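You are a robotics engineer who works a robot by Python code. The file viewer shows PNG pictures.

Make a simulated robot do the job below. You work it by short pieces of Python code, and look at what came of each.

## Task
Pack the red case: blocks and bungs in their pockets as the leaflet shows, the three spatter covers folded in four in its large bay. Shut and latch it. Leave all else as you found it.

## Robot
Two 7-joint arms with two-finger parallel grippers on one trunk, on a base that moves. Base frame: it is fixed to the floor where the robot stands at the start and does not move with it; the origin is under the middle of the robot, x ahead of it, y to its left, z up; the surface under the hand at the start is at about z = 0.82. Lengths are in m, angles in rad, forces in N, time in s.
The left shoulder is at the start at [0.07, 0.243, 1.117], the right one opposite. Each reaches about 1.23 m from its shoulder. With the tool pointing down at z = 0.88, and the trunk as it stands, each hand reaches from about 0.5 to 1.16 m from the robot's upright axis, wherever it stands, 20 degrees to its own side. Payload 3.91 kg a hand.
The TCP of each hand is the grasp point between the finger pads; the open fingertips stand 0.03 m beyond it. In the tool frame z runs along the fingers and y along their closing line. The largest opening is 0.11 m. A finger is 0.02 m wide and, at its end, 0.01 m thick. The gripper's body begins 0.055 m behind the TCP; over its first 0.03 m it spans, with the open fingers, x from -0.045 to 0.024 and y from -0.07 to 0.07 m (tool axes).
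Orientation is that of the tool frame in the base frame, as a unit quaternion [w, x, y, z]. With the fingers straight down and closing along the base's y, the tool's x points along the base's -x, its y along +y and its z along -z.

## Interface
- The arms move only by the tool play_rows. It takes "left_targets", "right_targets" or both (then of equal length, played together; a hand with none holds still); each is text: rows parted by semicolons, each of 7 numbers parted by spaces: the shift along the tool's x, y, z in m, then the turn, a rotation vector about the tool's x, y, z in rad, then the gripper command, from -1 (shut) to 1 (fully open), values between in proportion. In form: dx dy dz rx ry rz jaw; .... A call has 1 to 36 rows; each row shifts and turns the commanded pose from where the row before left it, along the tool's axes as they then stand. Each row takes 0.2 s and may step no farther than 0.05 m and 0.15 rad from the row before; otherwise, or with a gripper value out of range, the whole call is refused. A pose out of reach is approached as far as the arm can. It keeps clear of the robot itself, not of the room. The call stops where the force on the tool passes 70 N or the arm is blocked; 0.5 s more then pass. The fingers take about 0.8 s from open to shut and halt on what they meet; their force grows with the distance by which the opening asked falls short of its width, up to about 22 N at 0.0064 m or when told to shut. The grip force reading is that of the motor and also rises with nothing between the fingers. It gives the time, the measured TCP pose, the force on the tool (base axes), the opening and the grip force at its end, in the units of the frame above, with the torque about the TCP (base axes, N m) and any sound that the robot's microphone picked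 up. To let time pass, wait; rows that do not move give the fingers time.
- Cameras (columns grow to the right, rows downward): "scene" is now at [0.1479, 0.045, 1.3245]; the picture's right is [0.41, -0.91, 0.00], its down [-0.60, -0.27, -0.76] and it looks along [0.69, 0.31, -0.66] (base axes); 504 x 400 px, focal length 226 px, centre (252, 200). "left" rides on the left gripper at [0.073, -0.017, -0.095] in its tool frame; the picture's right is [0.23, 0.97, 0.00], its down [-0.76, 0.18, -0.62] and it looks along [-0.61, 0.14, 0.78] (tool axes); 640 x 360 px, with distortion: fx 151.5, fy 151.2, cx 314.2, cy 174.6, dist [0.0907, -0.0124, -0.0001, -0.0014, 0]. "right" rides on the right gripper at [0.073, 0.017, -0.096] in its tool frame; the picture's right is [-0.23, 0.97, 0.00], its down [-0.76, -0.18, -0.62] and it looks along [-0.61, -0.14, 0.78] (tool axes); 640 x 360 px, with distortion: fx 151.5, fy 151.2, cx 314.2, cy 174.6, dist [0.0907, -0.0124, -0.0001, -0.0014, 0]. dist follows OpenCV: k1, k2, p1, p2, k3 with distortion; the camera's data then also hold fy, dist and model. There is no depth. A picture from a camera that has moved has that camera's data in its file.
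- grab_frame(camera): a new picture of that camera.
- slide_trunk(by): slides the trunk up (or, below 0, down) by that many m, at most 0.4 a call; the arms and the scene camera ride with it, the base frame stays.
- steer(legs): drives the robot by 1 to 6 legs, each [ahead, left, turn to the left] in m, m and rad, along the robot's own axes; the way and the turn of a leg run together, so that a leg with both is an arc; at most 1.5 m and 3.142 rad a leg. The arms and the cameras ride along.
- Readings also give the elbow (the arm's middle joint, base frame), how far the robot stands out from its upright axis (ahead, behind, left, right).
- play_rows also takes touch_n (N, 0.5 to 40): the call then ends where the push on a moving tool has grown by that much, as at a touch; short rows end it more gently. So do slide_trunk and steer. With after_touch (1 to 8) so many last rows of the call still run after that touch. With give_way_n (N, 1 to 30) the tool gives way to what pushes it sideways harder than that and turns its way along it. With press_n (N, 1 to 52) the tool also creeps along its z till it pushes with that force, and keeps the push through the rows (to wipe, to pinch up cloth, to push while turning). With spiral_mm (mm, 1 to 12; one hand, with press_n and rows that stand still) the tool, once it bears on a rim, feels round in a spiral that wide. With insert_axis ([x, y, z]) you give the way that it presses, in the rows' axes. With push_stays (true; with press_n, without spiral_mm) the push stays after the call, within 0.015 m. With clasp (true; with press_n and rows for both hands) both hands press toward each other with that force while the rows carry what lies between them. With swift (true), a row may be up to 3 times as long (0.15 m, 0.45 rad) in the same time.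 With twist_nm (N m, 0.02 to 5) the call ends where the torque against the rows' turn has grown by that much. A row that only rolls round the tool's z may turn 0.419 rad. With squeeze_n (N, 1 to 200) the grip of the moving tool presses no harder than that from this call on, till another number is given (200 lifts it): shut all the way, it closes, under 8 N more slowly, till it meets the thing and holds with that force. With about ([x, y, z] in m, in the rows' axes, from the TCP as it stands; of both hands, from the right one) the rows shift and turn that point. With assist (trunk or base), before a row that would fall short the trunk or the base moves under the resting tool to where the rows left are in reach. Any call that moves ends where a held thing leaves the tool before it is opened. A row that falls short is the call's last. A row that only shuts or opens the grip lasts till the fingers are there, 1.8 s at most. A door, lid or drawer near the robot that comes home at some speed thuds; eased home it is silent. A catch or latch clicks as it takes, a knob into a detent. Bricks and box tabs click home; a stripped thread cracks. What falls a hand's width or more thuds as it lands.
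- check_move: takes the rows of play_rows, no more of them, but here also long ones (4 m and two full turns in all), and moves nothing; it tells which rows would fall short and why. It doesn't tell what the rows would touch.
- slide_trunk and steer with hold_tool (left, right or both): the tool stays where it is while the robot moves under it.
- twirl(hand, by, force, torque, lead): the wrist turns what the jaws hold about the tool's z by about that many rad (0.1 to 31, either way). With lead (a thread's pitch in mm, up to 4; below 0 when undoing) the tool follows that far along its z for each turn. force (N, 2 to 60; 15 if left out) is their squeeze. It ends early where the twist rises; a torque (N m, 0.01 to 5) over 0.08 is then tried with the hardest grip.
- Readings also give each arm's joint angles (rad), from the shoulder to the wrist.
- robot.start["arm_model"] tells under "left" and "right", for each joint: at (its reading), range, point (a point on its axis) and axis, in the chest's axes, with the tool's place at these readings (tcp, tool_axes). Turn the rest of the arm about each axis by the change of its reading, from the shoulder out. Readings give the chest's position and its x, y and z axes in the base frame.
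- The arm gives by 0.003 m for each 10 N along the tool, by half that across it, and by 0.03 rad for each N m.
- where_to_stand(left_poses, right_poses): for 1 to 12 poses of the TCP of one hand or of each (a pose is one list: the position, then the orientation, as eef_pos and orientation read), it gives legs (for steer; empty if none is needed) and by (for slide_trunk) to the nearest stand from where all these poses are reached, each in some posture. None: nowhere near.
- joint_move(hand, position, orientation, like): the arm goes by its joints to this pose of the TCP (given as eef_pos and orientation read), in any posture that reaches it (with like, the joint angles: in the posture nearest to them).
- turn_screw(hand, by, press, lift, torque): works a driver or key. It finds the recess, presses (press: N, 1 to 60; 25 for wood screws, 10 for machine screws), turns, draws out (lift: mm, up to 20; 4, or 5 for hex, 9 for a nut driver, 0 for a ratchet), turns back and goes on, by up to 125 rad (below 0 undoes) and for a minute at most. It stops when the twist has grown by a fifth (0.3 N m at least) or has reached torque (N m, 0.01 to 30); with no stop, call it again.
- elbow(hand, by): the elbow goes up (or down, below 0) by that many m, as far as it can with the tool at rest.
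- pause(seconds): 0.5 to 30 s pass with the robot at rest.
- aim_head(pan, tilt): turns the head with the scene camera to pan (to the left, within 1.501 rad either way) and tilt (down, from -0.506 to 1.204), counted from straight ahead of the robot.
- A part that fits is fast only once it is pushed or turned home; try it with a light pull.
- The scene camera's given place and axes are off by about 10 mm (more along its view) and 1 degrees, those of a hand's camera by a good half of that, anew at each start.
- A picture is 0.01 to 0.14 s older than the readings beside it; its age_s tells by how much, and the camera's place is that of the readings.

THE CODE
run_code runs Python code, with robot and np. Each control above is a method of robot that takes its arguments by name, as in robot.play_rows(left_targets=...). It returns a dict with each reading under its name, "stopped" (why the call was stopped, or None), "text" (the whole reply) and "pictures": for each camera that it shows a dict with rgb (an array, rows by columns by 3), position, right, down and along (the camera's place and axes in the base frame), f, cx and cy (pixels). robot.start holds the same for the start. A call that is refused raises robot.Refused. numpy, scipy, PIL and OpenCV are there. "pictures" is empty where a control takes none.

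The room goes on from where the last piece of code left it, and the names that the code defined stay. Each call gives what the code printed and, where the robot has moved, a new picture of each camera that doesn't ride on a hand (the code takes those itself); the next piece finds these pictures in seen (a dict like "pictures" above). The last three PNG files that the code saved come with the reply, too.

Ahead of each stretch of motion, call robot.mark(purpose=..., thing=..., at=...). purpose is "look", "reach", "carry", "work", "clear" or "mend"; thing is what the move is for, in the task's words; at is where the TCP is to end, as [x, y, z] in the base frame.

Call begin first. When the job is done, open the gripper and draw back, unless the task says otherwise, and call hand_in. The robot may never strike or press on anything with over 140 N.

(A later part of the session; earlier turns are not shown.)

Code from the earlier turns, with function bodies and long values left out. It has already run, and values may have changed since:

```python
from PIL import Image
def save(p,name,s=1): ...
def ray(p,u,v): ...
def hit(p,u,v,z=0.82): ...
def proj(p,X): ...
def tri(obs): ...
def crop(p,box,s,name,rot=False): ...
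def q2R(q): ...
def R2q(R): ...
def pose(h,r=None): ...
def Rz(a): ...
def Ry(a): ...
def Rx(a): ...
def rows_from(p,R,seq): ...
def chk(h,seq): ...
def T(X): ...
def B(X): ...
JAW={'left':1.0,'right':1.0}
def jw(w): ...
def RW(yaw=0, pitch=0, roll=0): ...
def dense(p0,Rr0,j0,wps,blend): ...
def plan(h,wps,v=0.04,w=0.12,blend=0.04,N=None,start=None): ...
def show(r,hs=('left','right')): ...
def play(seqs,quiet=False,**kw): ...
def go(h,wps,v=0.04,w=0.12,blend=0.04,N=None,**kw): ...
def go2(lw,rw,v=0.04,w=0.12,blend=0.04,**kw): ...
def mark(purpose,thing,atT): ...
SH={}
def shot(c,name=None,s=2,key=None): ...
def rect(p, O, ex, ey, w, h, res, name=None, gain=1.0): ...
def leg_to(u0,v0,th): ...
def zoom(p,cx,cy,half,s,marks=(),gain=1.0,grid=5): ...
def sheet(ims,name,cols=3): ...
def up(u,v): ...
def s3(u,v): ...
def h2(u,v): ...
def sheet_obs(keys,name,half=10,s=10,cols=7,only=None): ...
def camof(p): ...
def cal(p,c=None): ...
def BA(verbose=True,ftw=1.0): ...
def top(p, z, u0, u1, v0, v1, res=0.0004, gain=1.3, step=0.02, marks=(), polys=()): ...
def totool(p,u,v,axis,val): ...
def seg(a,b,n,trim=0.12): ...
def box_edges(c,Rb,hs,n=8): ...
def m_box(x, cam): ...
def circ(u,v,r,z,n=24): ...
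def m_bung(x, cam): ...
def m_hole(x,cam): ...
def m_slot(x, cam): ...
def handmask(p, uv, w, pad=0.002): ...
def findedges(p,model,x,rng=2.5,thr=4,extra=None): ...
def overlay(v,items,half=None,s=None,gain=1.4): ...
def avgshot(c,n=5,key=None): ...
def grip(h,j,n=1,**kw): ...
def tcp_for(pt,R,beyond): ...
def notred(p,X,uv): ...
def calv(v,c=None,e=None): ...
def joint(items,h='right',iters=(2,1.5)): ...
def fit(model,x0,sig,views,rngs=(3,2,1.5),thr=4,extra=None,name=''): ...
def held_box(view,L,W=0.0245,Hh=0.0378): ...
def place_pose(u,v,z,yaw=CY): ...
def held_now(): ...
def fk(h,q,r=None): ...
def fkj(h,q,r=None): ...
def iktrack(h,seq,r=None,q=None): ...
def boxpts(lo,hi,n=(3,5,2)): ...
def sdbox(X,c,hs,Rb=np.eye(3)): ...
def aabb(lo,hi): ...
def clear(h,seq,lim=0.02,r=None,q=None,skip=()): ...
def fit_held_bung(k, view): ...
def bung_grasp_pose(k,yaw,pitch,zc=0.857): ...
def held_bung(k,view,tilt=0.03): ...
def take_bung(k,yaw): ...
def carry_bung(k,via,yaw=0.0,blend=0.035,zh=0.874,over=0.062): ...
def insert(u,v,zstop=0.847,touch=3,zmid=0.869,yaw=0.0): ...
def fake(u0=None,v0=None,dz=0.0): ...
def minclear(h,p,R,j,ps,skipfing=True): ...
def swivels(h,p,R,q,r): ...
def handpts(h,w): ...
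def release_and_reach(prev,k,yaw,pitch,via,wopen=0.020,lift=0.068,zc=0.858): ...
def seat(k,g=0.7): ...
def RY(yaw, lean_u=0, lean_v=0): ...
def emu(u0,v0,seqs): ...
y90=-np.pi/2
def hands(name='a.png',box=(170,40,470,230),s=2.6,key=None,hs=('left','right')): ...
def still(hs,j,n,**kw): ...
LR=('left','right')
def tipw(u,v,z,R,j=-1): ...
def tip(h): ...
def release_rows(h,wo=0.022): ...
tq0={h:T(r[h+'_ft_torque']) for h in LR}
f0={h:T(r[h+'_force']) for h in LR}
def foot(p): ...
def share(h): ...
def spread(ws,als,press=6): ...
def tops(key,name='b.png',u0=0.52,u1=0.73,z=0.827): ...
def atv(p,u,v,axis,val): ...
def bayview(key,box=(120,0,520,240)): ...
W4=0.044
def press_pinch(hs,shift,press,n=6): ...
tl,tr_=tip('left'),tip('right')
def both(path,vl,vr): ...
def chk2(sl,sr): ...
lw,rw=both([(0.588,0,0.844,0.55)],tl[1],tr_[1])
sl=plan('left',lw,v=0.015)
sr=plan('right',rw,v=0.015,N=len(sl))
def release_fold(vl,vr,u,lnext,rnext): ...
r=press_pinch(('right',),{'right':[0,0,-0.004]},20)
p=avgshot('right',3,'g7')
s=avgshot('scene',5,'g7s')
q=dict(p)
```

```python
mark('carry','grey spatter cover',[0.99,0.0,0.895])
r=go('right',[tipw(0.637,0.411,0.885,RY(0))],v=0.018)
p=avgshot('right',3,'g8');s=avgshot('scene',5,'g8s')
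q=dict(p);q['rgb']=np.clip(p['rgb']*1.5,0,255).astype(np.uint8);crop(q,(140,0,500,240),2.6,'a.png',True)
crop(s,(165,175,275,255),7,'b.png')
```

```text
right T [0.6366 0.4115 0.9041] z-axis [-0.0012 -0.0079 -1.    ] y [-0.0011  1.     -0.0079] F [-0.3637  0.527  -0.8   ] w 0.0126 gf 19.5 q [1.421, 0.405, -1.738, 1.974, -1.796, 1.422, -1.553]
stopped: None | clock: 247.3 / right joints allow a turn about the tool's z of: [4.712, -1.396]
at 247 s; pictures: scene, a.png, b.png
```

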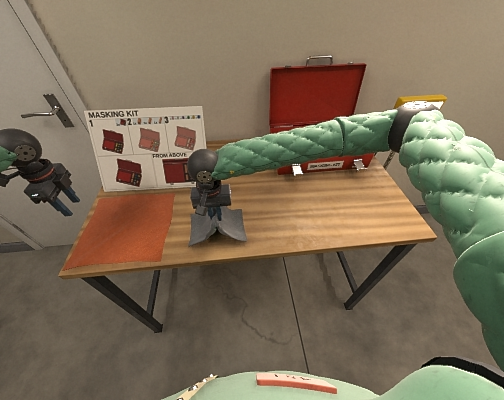

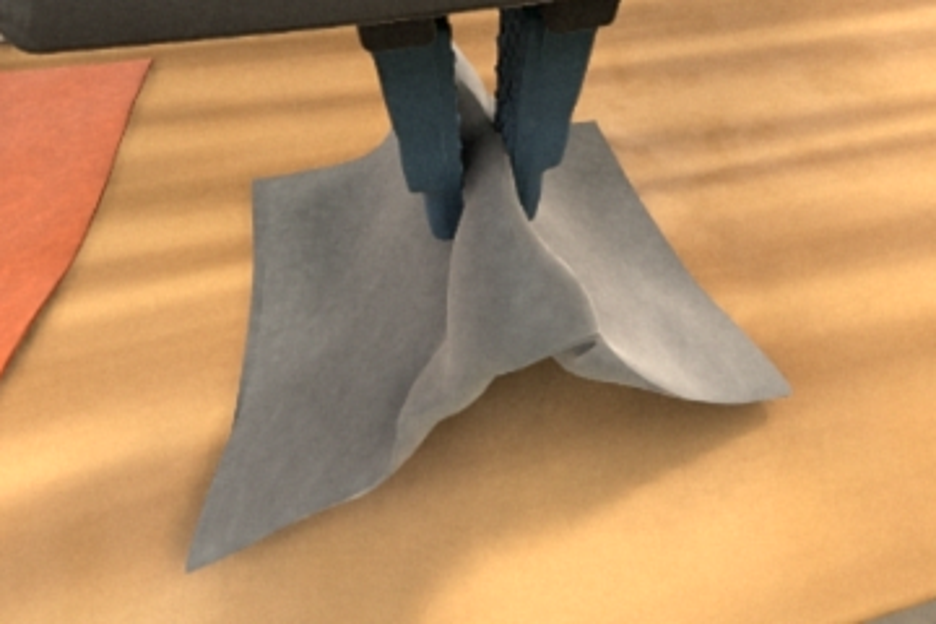

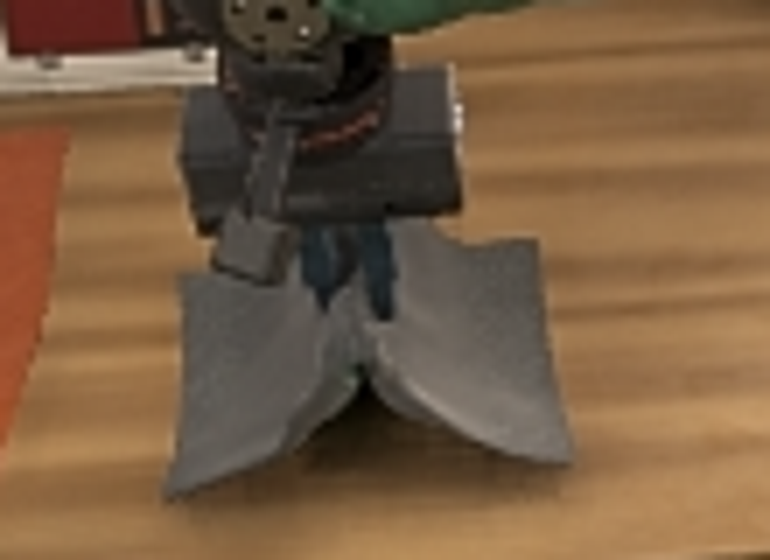

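```python
wps=[tipw(0.645,0.405,0.985,RY(0)),tipw(0.80,0.22,1.07,RY(0)),tipw(0.995,0.09,1.075,RY(0,0,0.1)),tipw(0.998,0.09,1.0,RY(0,0,0.3))]
sq=plan('right',wps,v=0.03,blend=[0.04,0.08,0.04]);clear('right',sq,0.03);c_=chk('right',sq);print(c_)
assert c_.startswith('every')
r=play({'right':sq});bayview('g9')
```

```text
right 24 rows; near: {} ik err 0.0000 elbow [ 0.5444 -0.204   1.2217] q [ 1.47  0.66 -1.49  1.21 -1.4   1.41 -2.62]
every row is in reach
right T [0.9968 0.0795 1.0241] z-axis [-0.0002  0.296  -0.9552] y [0.0017 0.9552 0.296 ] F [-0.2585  0.1821 -0.9   ] w 0.0115 gf 17.6 q [1.466, 0.663, -1.485, 1.223, -1.4, 1.398, -2.615]
stopped: None | clock: 252.6 / right joints allow a turn about the tool's z of: [5.76, -0.349]
at 253 s; pictures: scene, a.png
```

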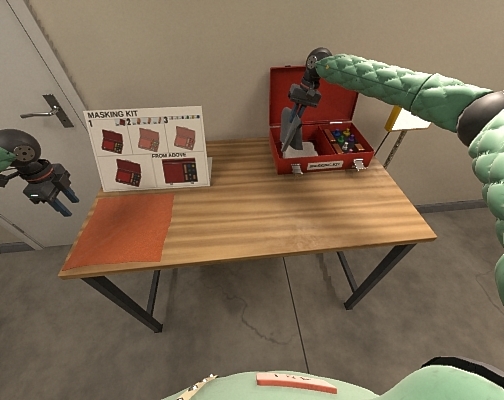

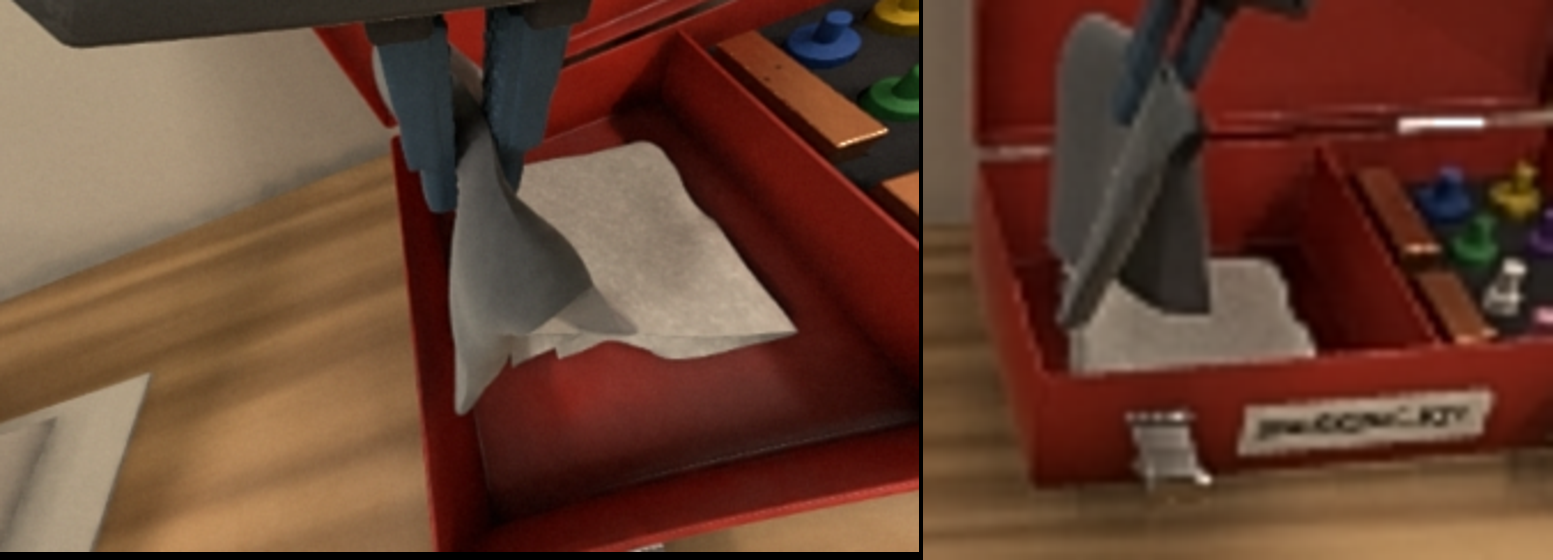

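```python
def bv(key,a,b,box=(120,0,520,240)):
    # a: point in the hand picture of bayview, b: point in its head picture
    uvh=(box[2]-a[0]/2.3-.5,box[3]-a[1]/2.3-.5);uvs=(262+(b[0]-924)/7-.5,105+b[1]/7-.5)
    X,e=tri([(cal(SH[key]),*uvh),(cal(SH[key+'s']),*uvs)]);return T(X).round(3),round(e[0],4)
print('left end',bv('g9',(462,413),(1066,328)));print('right end',bv('g9',(636,331),(1208,311)))
print('white corner',bv('g9',(797,331),(1312,352)),bv('g9',(648,143),(1270,260)))
print(atv(SH['g9s'],262+(1052-924)/7-.5,105+245/7-.5,0,1.07))
```

```text
left end (array([0.935, 0.136, 0.903]), 0.0011)
right end (array([0.946, 0.044, 0.899]), 0.0009)
white corner (array([ 0.932, -0.023,  0.874]), 0.0039) (array([ 1.068, -0.036,  0.848]), 0.001)
[1.07   0.1143 0.8701]
at 253 s; pictures: none, as the robot has not moved
```

```python
wps=[tipw(1.0,0.086,0.972,RY(0,0,0.35)),tipw(1.0,0.104,0.958,RY(0,0,0.78))]
sq=plan('right',wps,v=0.012,w=0.09,blend=0.008);clear('right',sq,0.03);c_=chk('right',sq);print(c_)
assert c_.startswith('every')
r=play({'right':sq});bayview('g10')
```

```text
right 9 rows; near: {} ik err 0.0001 elbow [ 0.521  -0.2183  1.14  ] q [ 1.26  0.68 -1.29  1.13 -1.08  1.27 -2.86]
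every row is in reach
right T [1.001  0.0856 0.9766] z-axis [ 0.0001  0.7047 -0.7095] y [0.0033 0.7095 0.7047] F [ 0.8237 -0.0388  0.1   ] w 0.0049 gf 2.8 q [1.253, 0.677, -1.267, 1.129, -1.094, 1.269, -2.859]
stopped: None | clock: 255.6 / right joints allow a turn about the tool's z of: [6.283, -0.175]
at 256 s; pictures: scene, a.png
```

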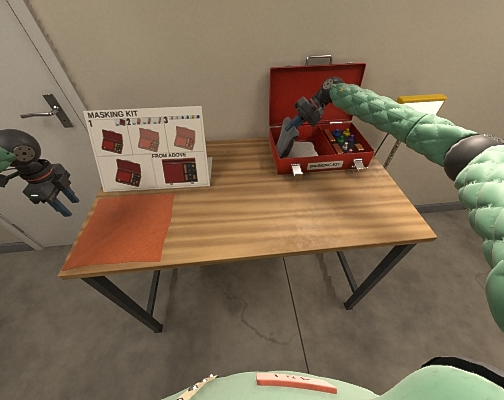

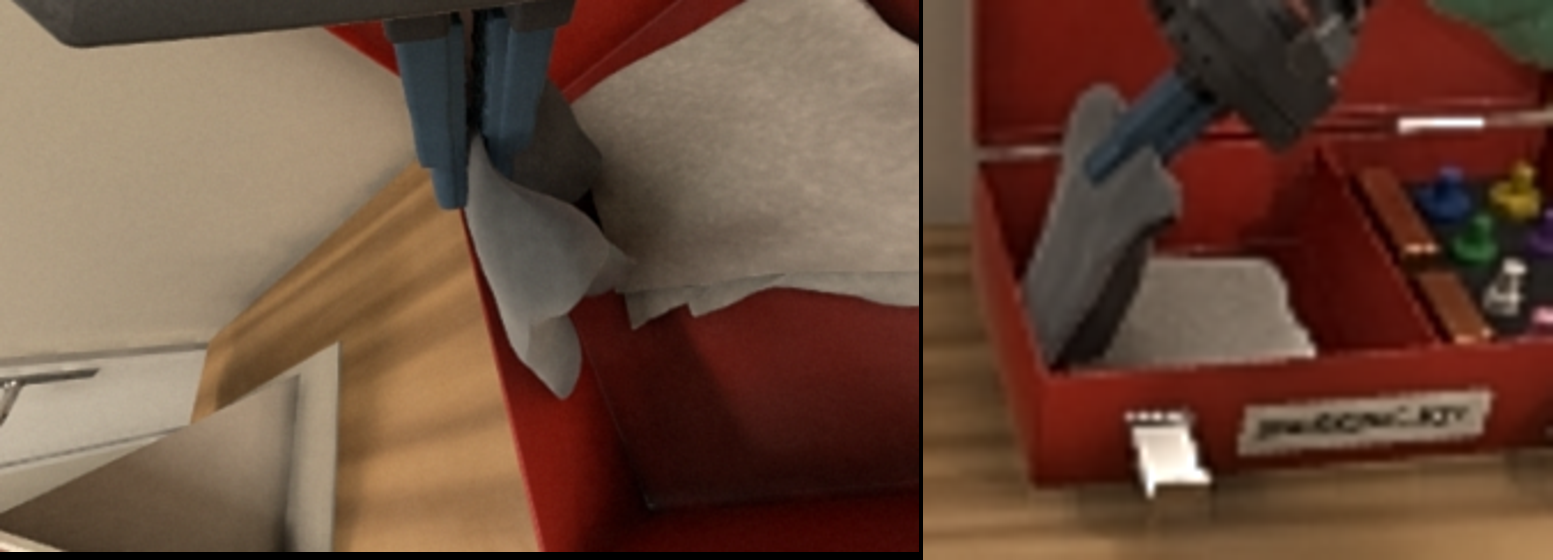

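```python
wps=[tipw(1.0,0.078,0.928,RY(0,0,0.74)),tipw(1.0,0.045,0.897,RY(0,0,0.62)),tipw(1.0,0.018,0.872,RY(0,0,0.5))]
sq=plan('right',wps,v=0.014,w=0.1);clear('right',sq,0.03);c_=chk('right',sq);print(c_)
assert c_.startswith('every')
r=play({'right':sq});bayview('g11')
sheet([top(SH['g11'],0.84,0.87,1.13,-0.09,0.17,0.0004,1.8,0.02)],'b.png',1)
```

```text
right 10 rows; near: {('body', 'c_div'): (0.0149, 9)} ik err 0.0000 elbow [ 0.5161 -0.2251  1.1397] q [ 1.27  0.7  -1.39  1.07 -1.28  1.29 -2.89]
every row is in reach
right T [0.9997 0.0049 0.8964] z-axis [ 0.0005  0.4834 -0.8754] y [-0.0004  0.8754  0.4834] F [0.1151 0.3831 0.    ] w 0.0049 gf 2.9 q [1.267, 0.698, -1.393, 1.065, -1.274, 1.283, -2.899]
stopped: None | clock: 259.3 / right joints allow a turn about the tool's z of: [6.109, 0.0]
at 259 s; pictures: scene, a.png, b.png
```

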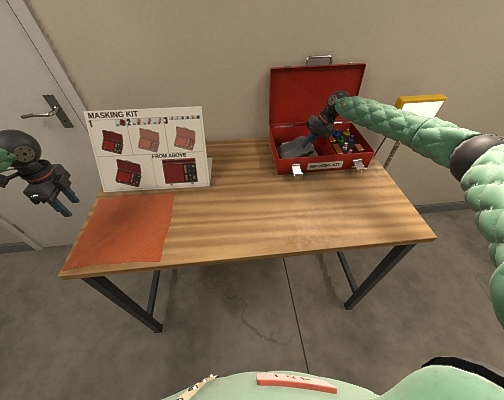

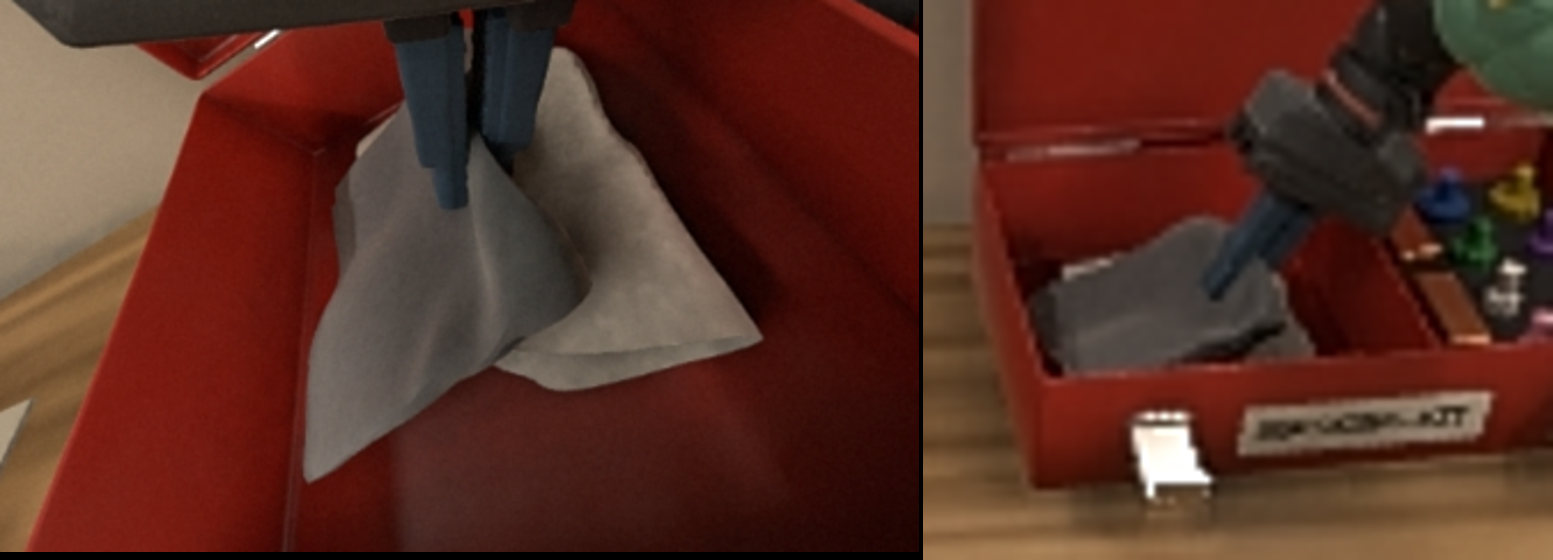

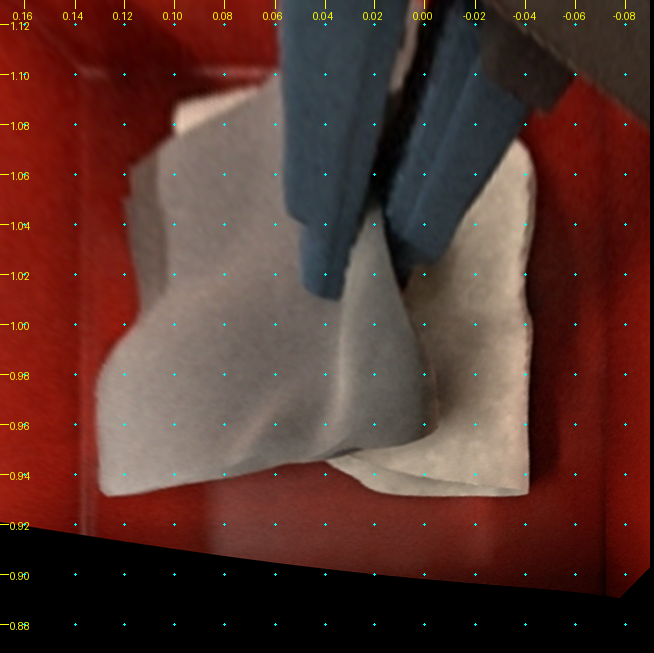

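```python
def release_bay(u,v,z):
    sq=plan('right',[tipw(u,v,z,RY(0,0,0.48))],v=0.012)
    tp,tR=sq[-1][:2]
    sq+=[(tp+[0,0,0.001],tR,jw(0.02)),(tp+[0,0,0.003],tR,jw(0.035)),(tp+[0,0,0.004],tR,jw(0.035))]
    JAW['right']=jw(0.035)
    sq+=plan('right',[tipw(u,v-0.032,z+0.045,RY(0,0,0.42),jw(0.04)),tipw(0.975,0.02,0.975,RY(-0.1,0.0,0.1),jw(0.06))],v=0.025,blend=0.02,start=sq[-1][:2])
    clear('right',sq,0.02);c_=chk('right',sq);print(c_)
    assert c_.startswith('every')
    return play({'right':sq})
mark('clear','grey spatter cover',[0.975,0.02,1.0])
r=release_bay(1.0,0.007,0.871);bayview('g12')
sheet([top(SH['g12'],0.845,0.87,1.13,-0.09,0.17,0.0004,1.8,0.02)],'b.png',1)
```

```text
right 13 rows; near: {('body', 'c_div'): (0.0147, 0)} ik err 0.0001 elbow [ 0.5247 -0.2359  1.2282] q [ 1.48  0.72 -1.55  1.29 -1.54  1.46 -2.49]
every row is in reach
right T [0.9749 0.0175 1.0021] z-axis [-0.0002  0.0917 -0.9958] y [0.0993 0.9909 0.0912] F [-0.2967  0.4024 -0.8   ] w 0.0605 gf 0.1 q [1.492, 0.724, -1.566, 1.29, -1.539, 1.452, -2.492]
stopped: None | clock: 262.8 / right joints allow a turn about the tool's z of: [5.411, -0.349]
at 263 s; pictures: scene, a.png, b.png
```

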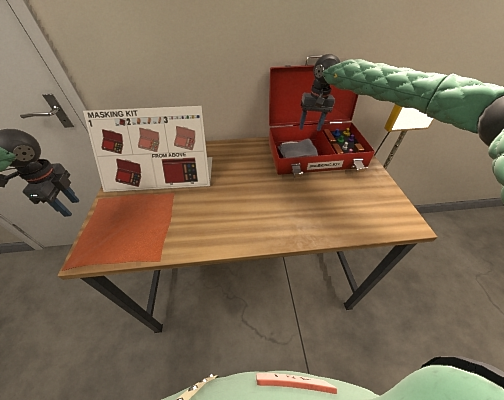

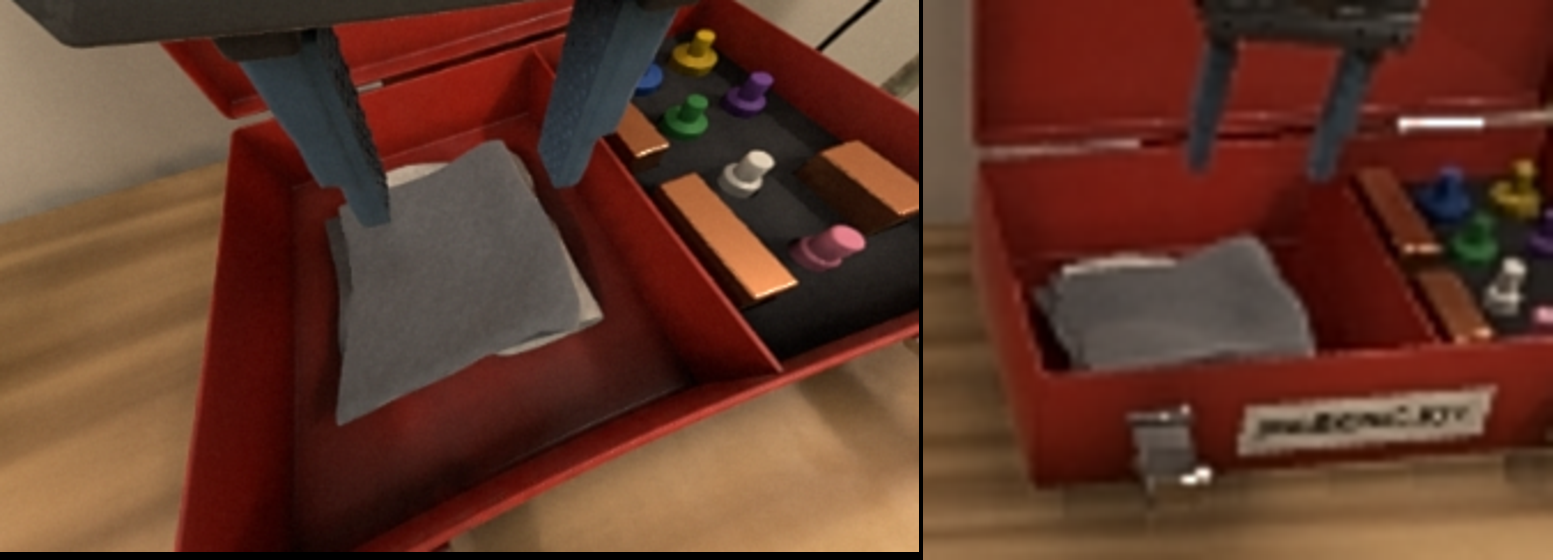

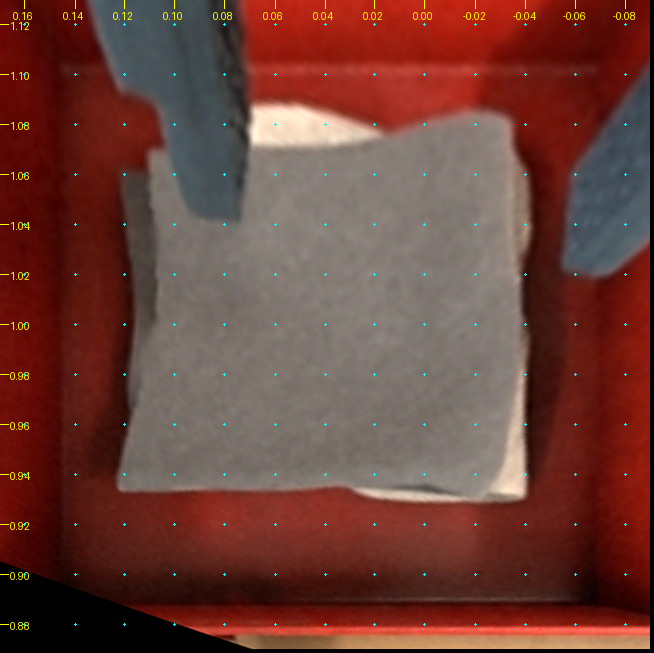

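```python
s=SH['g12s'];im0=top(s,0.825,0.50,0.86,0.54,0.91,0.0006,1.2,0.02)
ol=np.array([0.680,0.840]);orr=np.array([0.678,0.602])
lw=[tipw(*ol,0.88,RY(y90),jw(W4)),tipw(*ol,0.831,RY(y90),jw(W4))]
rw=[tipw(0.76,0.27,0.98,RY(-0.8),jw(W4)),tipw(orr[0],orr[1]-0.01,0.91,RY(y90),jw(W4)),tipw(*orr,0.831,RY(y90),jw(W4))]
sr=plan('right',rw,blend=[0.1,0.035],v=0.045);sl=plan('left',lw,v=0.03,blend=0.02)
sl=[(pose('left')[0],pose('left')[1],JAW['left'])]*(len(sr)-len(sl))+sl
clear('right',sr,0.03)
assert chk2(sl,sr)
mark('reach','orange spatter cover',[*orr,0.852])
r=play({'left':sl,'right':sr})
for h in LR: tq0[h]=T(r[h+'_ft_torque']);f0[h]=T(r[h+'_force'])
for h in LR: avgshot(h,3,'o1_'+h)
ims=[im0,top(SH['o1_left'],0.825,0.50,0.86,0.73,0.91,0.0006,1.3,0.02,polys=foot(SH['o1_left'])),top(SH['o1_right'],0.825,0.50,0.86,0.54,0.72,0.0006,1.3,0.02,polys=foot(SH['o1_right']))]
def hcat(ims,name):
    o=Image.new('RGB',(sum(i.width+4 for i in ims),max(i.height for i in ims)));x=0
    for i in ims:o.paste(i,(x,0));x+=i.width+4
    o.save(name)
hcat(ims,'a.png')
```

```text
right 18 rows; near: {('fing', 'table'): (0.0079, 17)} ik err 0.0000 elbow [0.624  0.1066 1.1306] q [ 1.33  0.04 -1.7   1.57 -1.81  1.44 -0.02]
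every row is in reach
left T [0.6796 0.84   0.858 ] z-axis [ 0.0016  0.0012 -1.    ] y [ 1.     -0.001   0.0016] F [ 0.4119 -0.0194  0.5   ] w 0.0444 gf 0.0 q [1.218, 1.309, -1.574, 1.925, 1.347, -1.279, -0.911]
right T [0.6778 0.6022 0.861 ] z-axis [-0.0004  0.0072 -1.    ] y [ 1.      0.0018 -0.0004] F [-0.2585  0.1821 -0.7   ] w 0.0434 gf 0.2 q [1.323, 0.056, -1.688, 1.581, -1.831, 1.433, -0.026]
stopped: None | clock: 267.4 / left joints allow a turn about the tool's z of: [2.094, -3.84] / right joints allow a turn about the tool's z of: [3.491, -2.967]
at 267 s; pictures: scene, a.png
```

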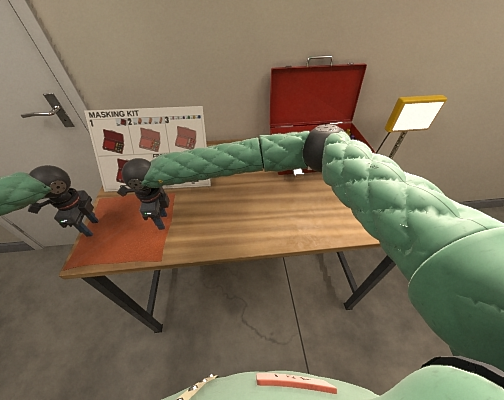

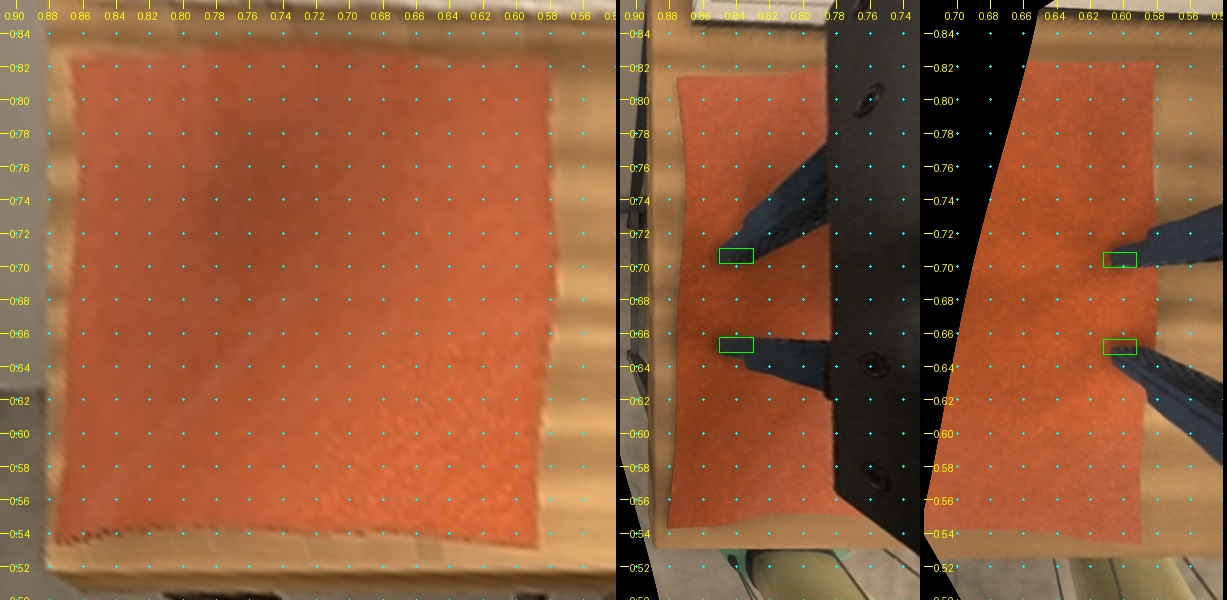

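```python
mark('work','orange spatter cover',[*orr,0.852])
r=press_pinch(LR,{'left':[0,0,-0.004],'right':[0,0,-0.006]},12)
hands('b.png',key='o2',box=(140,10,500,230),s=1.8)
assert min(r['left_width'],r['right_width'])>0.0012
tl,tr_=tip('left'),tip('right')
lw,rw=both([(0.695,0,0.90,0.0),(0.725,-0.02,0.975,0.2),(0.722,-0.04,0.964,0.55)],tl[1],tr_[1])
sl=plan('left',lw,v=0.025,w=0.1,blend=0.02);sr=plan('right',rw,v=0.025,w=0.1,blend=0.02,N=len(sl));clear('left',sl,0.03);clear('right',sr,0.03)
assert chk2(sl,sr)
r=play({'left':sl,'right':sr})
hands(key='o3',box=(120,0,520,260),s=1.6)
```

```text
left tip [0.6795 0.8399 0.8241] F [-2.6  0.8 13.7] centre of load du -0.0020 dv 0.0050
right tip [0.6775 0.6022 0.8242] F [ 0.7 -1.8 11.9] centre of load du -0.0013 dv -0.0093
left T [0.6804 0.8397 0.8515] z-axis [ 0.0056 -0.0008 -1.    ] y [ 1.     -0.0026  0.0056] F [ 0.9389  0.3443 13.9   ] w 0.0028 gf 10.2 q [1.203, 1.302, -1.569, 1.913, 1.34, -1.265, -0.915]
right T [0.6773 0.6031 0.8515] z-axis [-0.004  0.002 -1.   ] y [ 1.      0.0046 -0.004 ] F [-1.5511  1.0928 11.5   ] w 0.0059 gf 3.7 q [1.312, 0.047, -1.696, 1.562, -1.833, 1.431, -0.035]
stopped: None | clock: 274.0 / left joints allow a turn about the tool's z of: [2.094, -3.84] / right joints allow a turn about the tool's z of: [3.491, -2.967]
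left 12 rows; near: {('fing', 'table'): (0.01, 0)} ik err 0.0001 elbow [0.2215 1.1136 1.2346] q [ 1.27  1.42 -1.48  2.17  0.98 -1.05 -0.65]
right 12 rows; near: {('fing', 'table'): (0.01, 0)} ik err 0.0000 elbow [0.6369 0.0687 1.2424] q [ 1.54  0.12 -1.75  1.84 -2.2   1.5   0.21]
every row is in reach
left T [0.708  0.7999 0.9823] z-axis [ 0.515  -0.0007 -0.8572] y [0.8572 0.0028 0.515 ] F [ 0.6128 -0.393   0.4   ] w 0.0028 gf 9.9 q [1.251, 1.412, -1.468, 2.166, 0.972, -1.056, -0.649]
right T [0.707  0.562  0.9821] z-axis [ 0.5258  0.004  -0.8506] y [ 0.8506 -0.0056  0.5257] F [0.0294 1.1398 0.    ] w 0.0028 gf 22.5 q [1.532, 0.124, -1.756, 1.847, -2.218, 1.497, 0.229]
stopped: None | clock: 276.8 / left joints allow a turn about the tool's z of: [2.269, -3.665] / right joints allow a turn about the tool's z of: [3.316, -3.491]
at 277 s; pictures: scene, b.png, a.png
```

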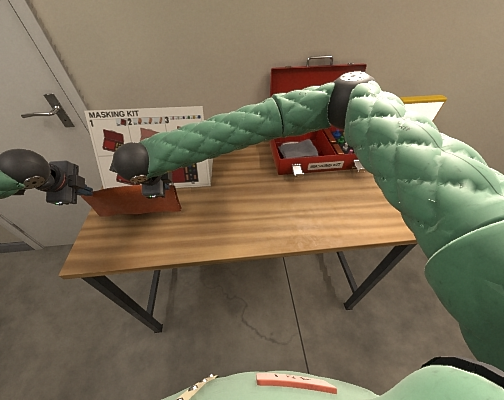

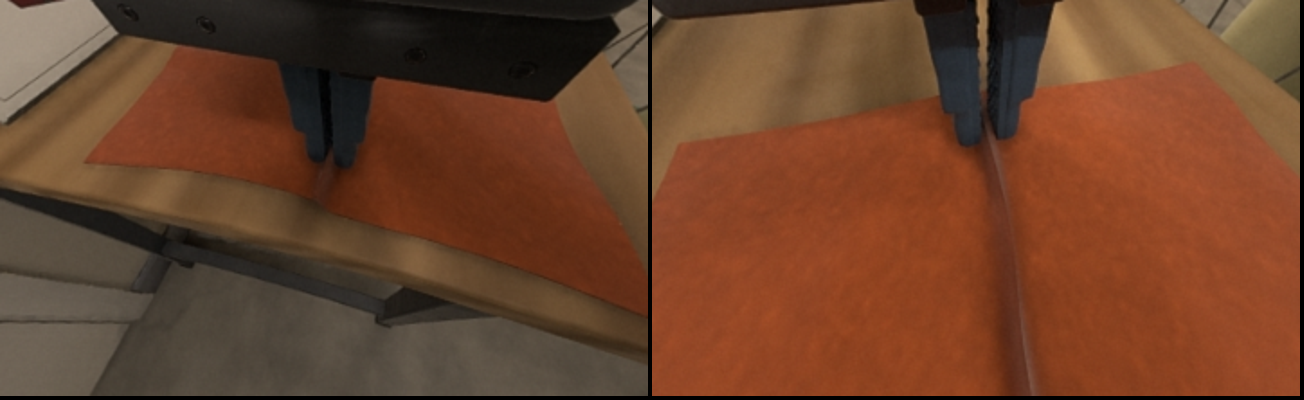

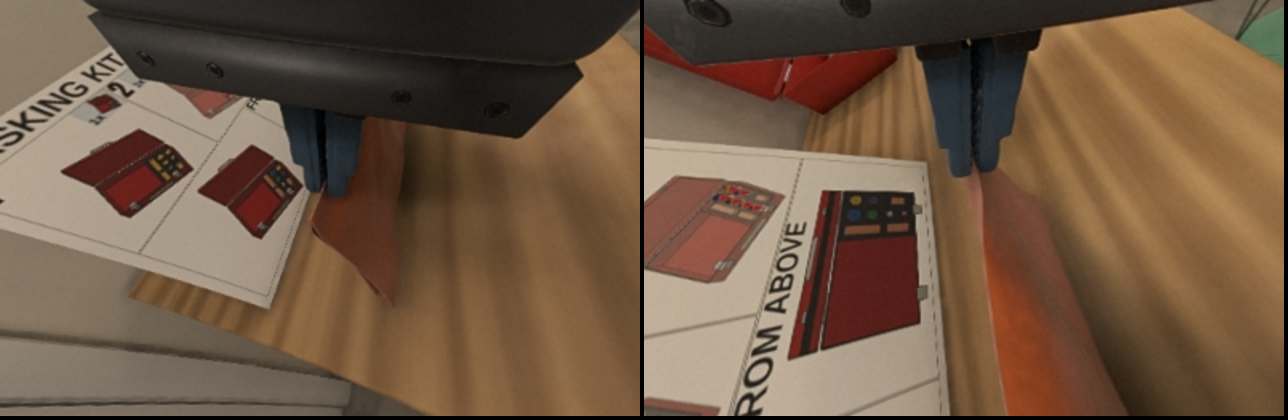

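```python
lw,rw=both([(0.68,-0.04,0.925,0.55),(0.635,-0.04,0.88,0.55),(0.59,-0.04,0.844,0.55)],tl[1],tr_[1])
sl=plan('left',lw,v=0.02);sr=plan('right',rw,v=0.02,N=len(sl))
assert chk2(sl,sr)
r=play({'left':sl,'right':sr})
hands(key='o4',box=(160,20,480,230),s=2.0)
```

```text
every row is in reach
left T [0.5756 0.8    0.8661] z-axis [ 0.522   0.0048 -0.853 ] y [0.853 0.    0.522] F [ 0.5458 -0.2685  0.5   ] w 0.0028 gf 9.8 q [1.018, 1.536, -1.583, 2.323, 0.59, -0.894, -0.398]
right T [0.5764 0.5627 0.8673] z-axis [ 0.5233 -0.0045 -0.8521] y [ 0.8521 -0.0003  0.5233] F [ 0.1345  0.7949 -0.1   ] w 0.0028 gf 22.1 q [1.388, 0.058, -1.894, 1.976, -2.386, 1.583, 0.461]
stopped: None | clock: 280.8 / left joints allow a turn about the tool's z of: [2.618, -3.316] / right joints allow a turn about the tool's z of: [2.967, -3.142]
at 281 s; pictures: scene, a.png
```

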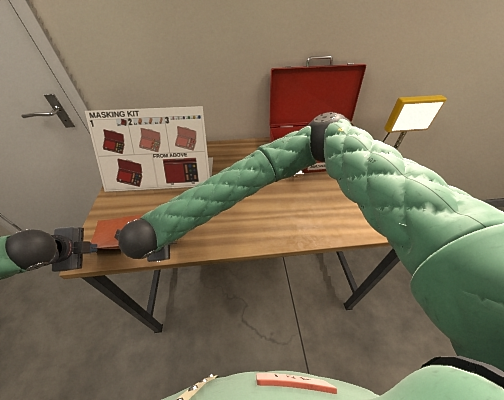

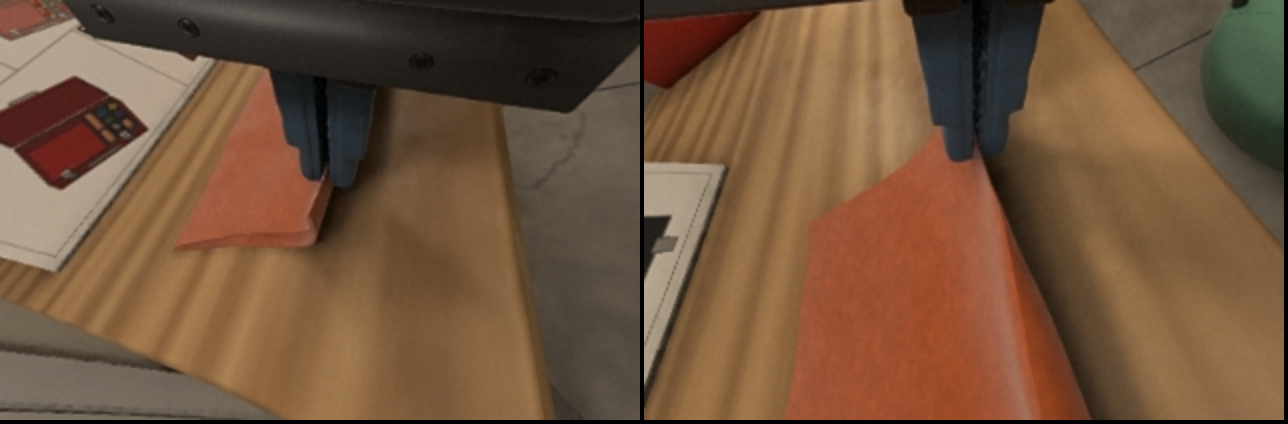

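```python
mark('clear','orange spatter cover',[0.635,0.685,0.92])
vl,vr=tl[1]-0.04,tr_[1]-0.04
r=release_fold(vl,vr,0.59,[tipw(0.55,0.90,0.95,RY(y90+0.3,0.15),jw(0.07)),tipw(0.52,1.0,1.0,RY(y90+0.6),1.0)],[tipw(0.595,0.59,0.92,RY(-1.0,0.15),jw(0.06)),tipw(0.635,0.684,0.895,RY(0),jw(0.10))])
p=avgshot('right',4,'o5');s=avgshot('scene',5,'o5s')
sheet([top(p,0.827,0.52,0.76,0.50,0.88,0.0005,1.3,0.02,polys=foot(p)),top(s,0.827,0.52,0.76,0.50,0.88,0.0005,1.2,0.02)],'a.png',2)
```

```text
every row is in reach
left T [0.5198 1.0002 1.0271] z-axis [ 0.0072 -0.0003 -1.    ] y [0.8264 0.563  0.0058] F [ 0.067  -0.1246  0.7   ] w 0.1095 gf 0.2 q [1.288, 1.785, -1.419, 2.11, 1.548, -1.421, -0.632]
right T [0.6339 0.684  0.9223] z-axis [-0.0006 -0.004  -1.    ] y [ 0.0008  1.     -0.004 ] F [-0.3637  0.527  -1.    ] w 0.1008 gf 0.1 q [1.471, -0.098, -1.751, 1.545, -1.674, 1.398, -1.489]
stopped: None | clock: 285.4 / left joints allow a turn about the tool's z of: [2.269, -3.491] / right joints allow a turn about the tool's z of: [4.538, -1.396]
at 285 s; pictures: scene, a.png
```

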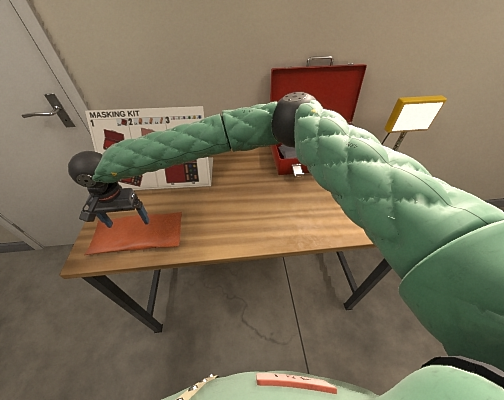

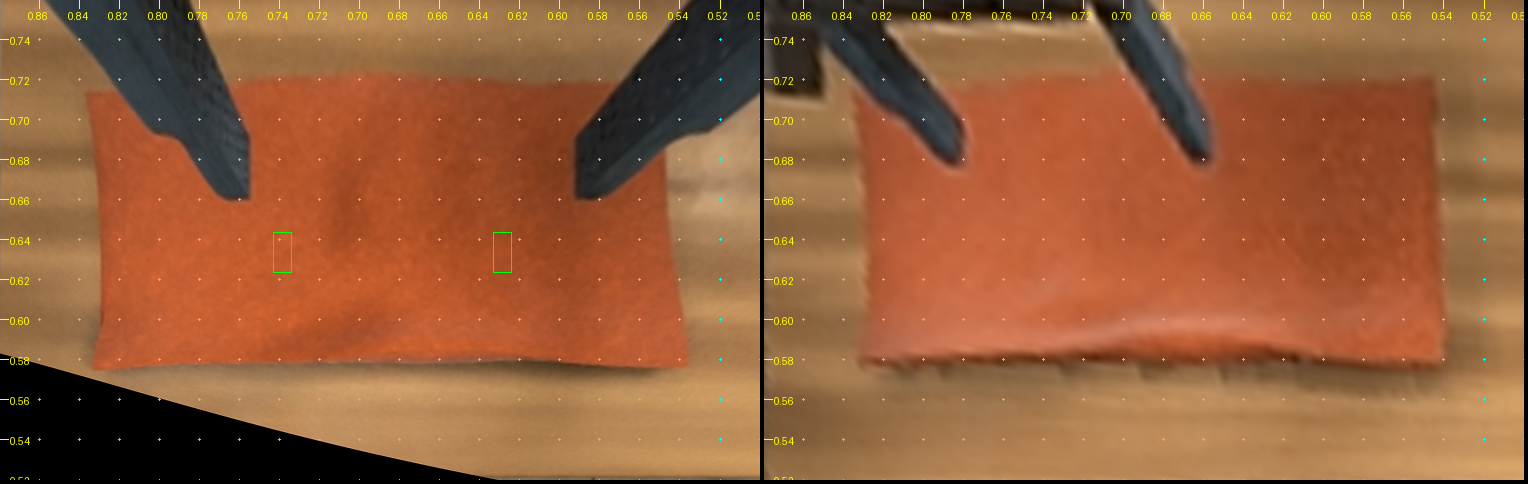

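```python
mark('reach','orange spatter cover',[0.640,0.686,0.852])
r=go('right',[tipw(0.640,0.6865,0.831,RY(0),jw(0.10))],v=0.025,quiet=True)
tq0['right']=T(r['right_ft_torque']);f0['right']=T(r['right_force'])
mark('work','orange spatter cover',[0.640,0.686,0.852])
r=press_pinch(('right',),{'right':[0,0,-0.004]},20)
p=avgshot('right',3,'o6');crop(p,(120,0,520,240),2.2,'b.png',True)
assert r['right_width']>0.0035
mark('carry','orange spatter cover',[0.99,0.0,0.905])
r=go('right',[tipw(0.641,0.686,0.885,RY(0))],v=0.018)
p=avgshot('right',3,'o7');s=avgshot('scene',5,'o7s')
crop(p,(140,0,500,240),2.4,'a.png',True)
```

```text
right tip [0.6403 0.6874 0.8247] F [-0.6 -2.2 20.3] centre of load du -0.0006 dv 0.0039
right T [0.6404 0.6874 0.852 ] z-axis [ 0.0006  0.004  -1.    ] y [-0.0031  1.      0.004 ] F [-0.2679  0.4982 21.    ] w 0.0129 gf 19.8 q [1.4, -0.117, -1.81, 1.471, -1.728, 1.33, -1.527]
stopped: None | clock: 291.4 / right joints allow a turn about the tool's z of: [4.887, -1.396]
right T [0.6415 0.6858 0.9042] z-axis [-0.0017  0.0023 -1.    ] y [-0.0031  1.      0.0023] F [-0.517   0.3643 -1.3   ] w 0.0126 gf 19.3 q [1.454, -0.103, -1.765, 1.517, -1.684, 1.375, -1.513]
stopped: None | clock: 292.9 / right joints allow a turn about the tool's z of: [4.887, -1.396]
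at 293 s; pictures: scene, b.png, a.png
```

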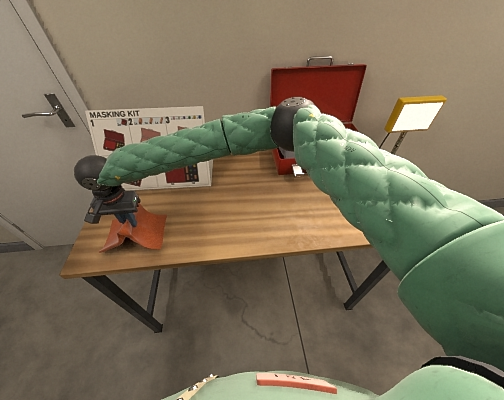

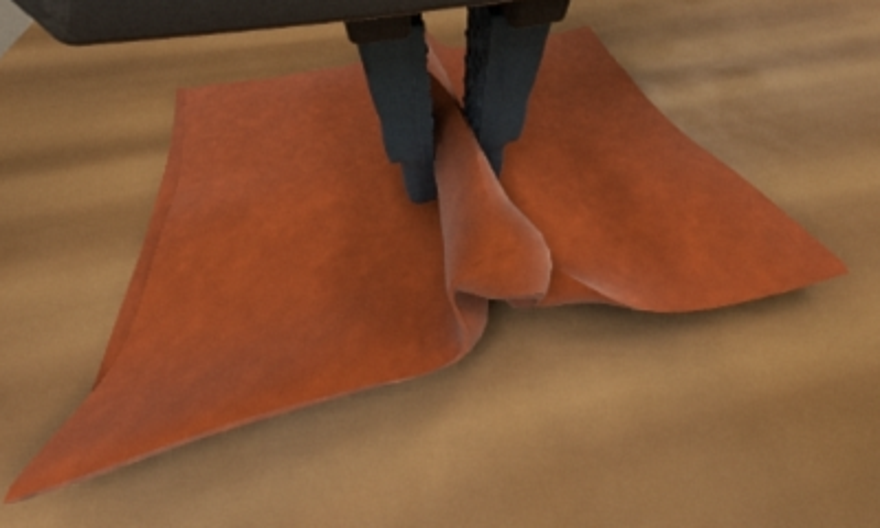

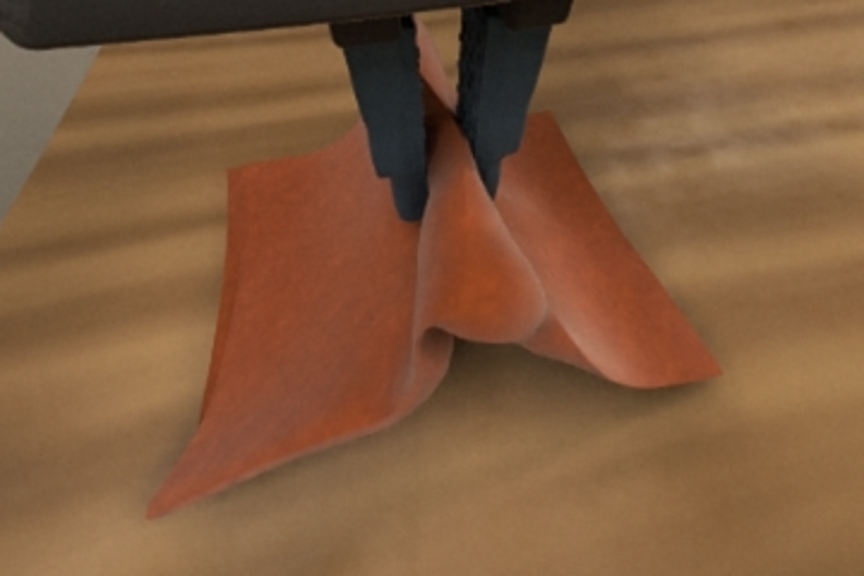

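```python
wps=[tipw(0.648,0.675,0.985,RY(0)),tipw(0.76,0.33,1.07,RY(0)),tipw(0.995,0.09,1.08,RY(0,0,0.1)),tipw(0.999,0.088,1.005,RY(0,0,0.3))]
sq=plan('right',wps,v=0.034,blend=[0.04,0.1,0.04]);clear('right',sq,0.03);c_=chk('right',sq);print(c_)
assert c_.startswith('every')
r=play({'right':sq});bayview('o8')
```

```text
right 28 rows; near: {} ik err 0.0001 elbow [ 0.5431 -0.2009  1.2338] q [ 1.49  0.66 -1.52  1.2  -1.37  1.39 -2.63]
every row is in reach
right T [0.9971 0.0791 1.0339] z-axis [ 0.0012  0.2899 -0.9571] y [0.0037 0.9571 0.2899] F [-0.1434  0.5652 -1.1   ] w 0.0129 gf 19.1 q [1.494, 0.661, -1.522, 1.218, -1.377, 1.393, -2.618]
stopped: None | clock: 298.9 / right joints allow a turn about the tool's z of: [5.76, -0.349]
at 299 s; pictures: scene, a.png
```

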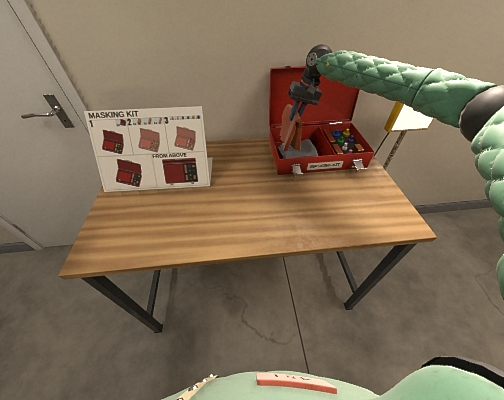

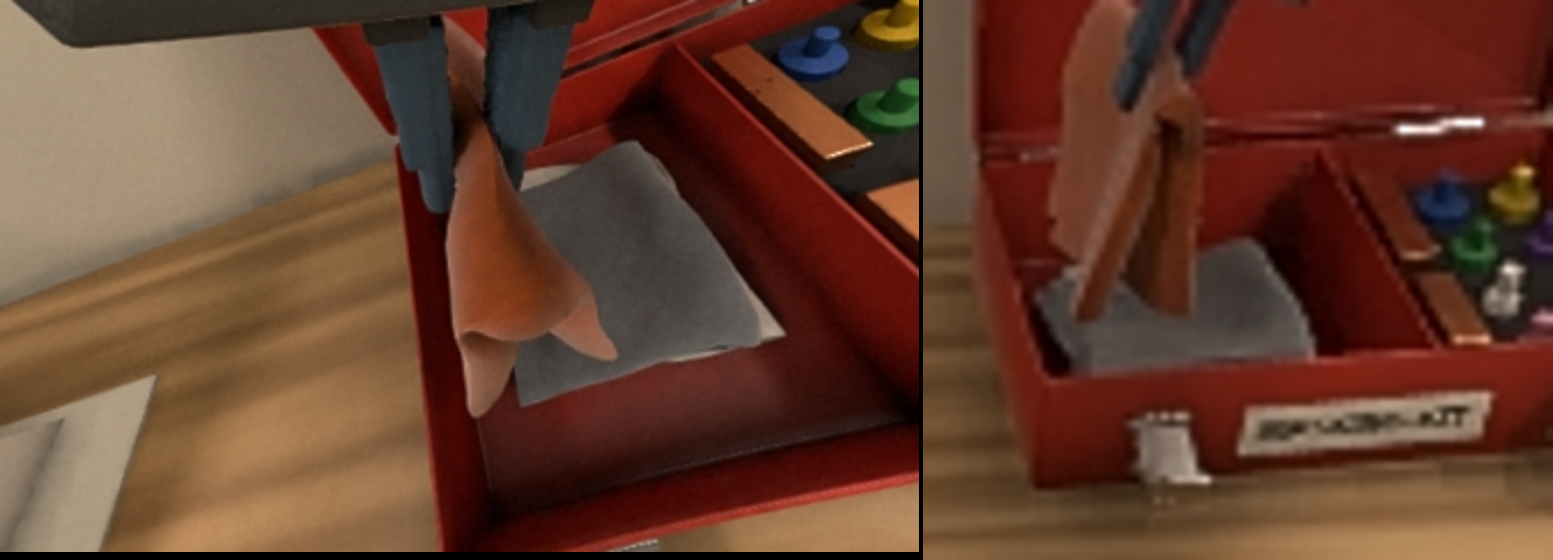

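```python
wps=[tipw(1.002,0.089,0.978,RY(0,0,0.36)),tipw(1.002,0.105,0.963,RY(0,0,0.78))]
sq=plan('right',wps,v=0.012,w=0.09,blend=0.008);c_=chk('right',sq);print(c_)
assert c_.startswith('every')
r=play({'right':sq});bayview('o9')
```

```text
every row is in reach
right T [1.0022 0.0858 0.9815] z-axis [-0.0005  0.7064 -0.7078] y [0.001  0.7078 0.7064] F [ 1.0152 -0.0963  0.    ] w 0.0126 gf 19.4 q [1.272, 0.675, -1.299, 1.117, -1.068, 1.264, -2.871]
stopped: None | clock: 301.5 / right joints allow a turn about the tool's z of: [6.283, -0.175]
at 302 s; pictures: scene, a.png
```

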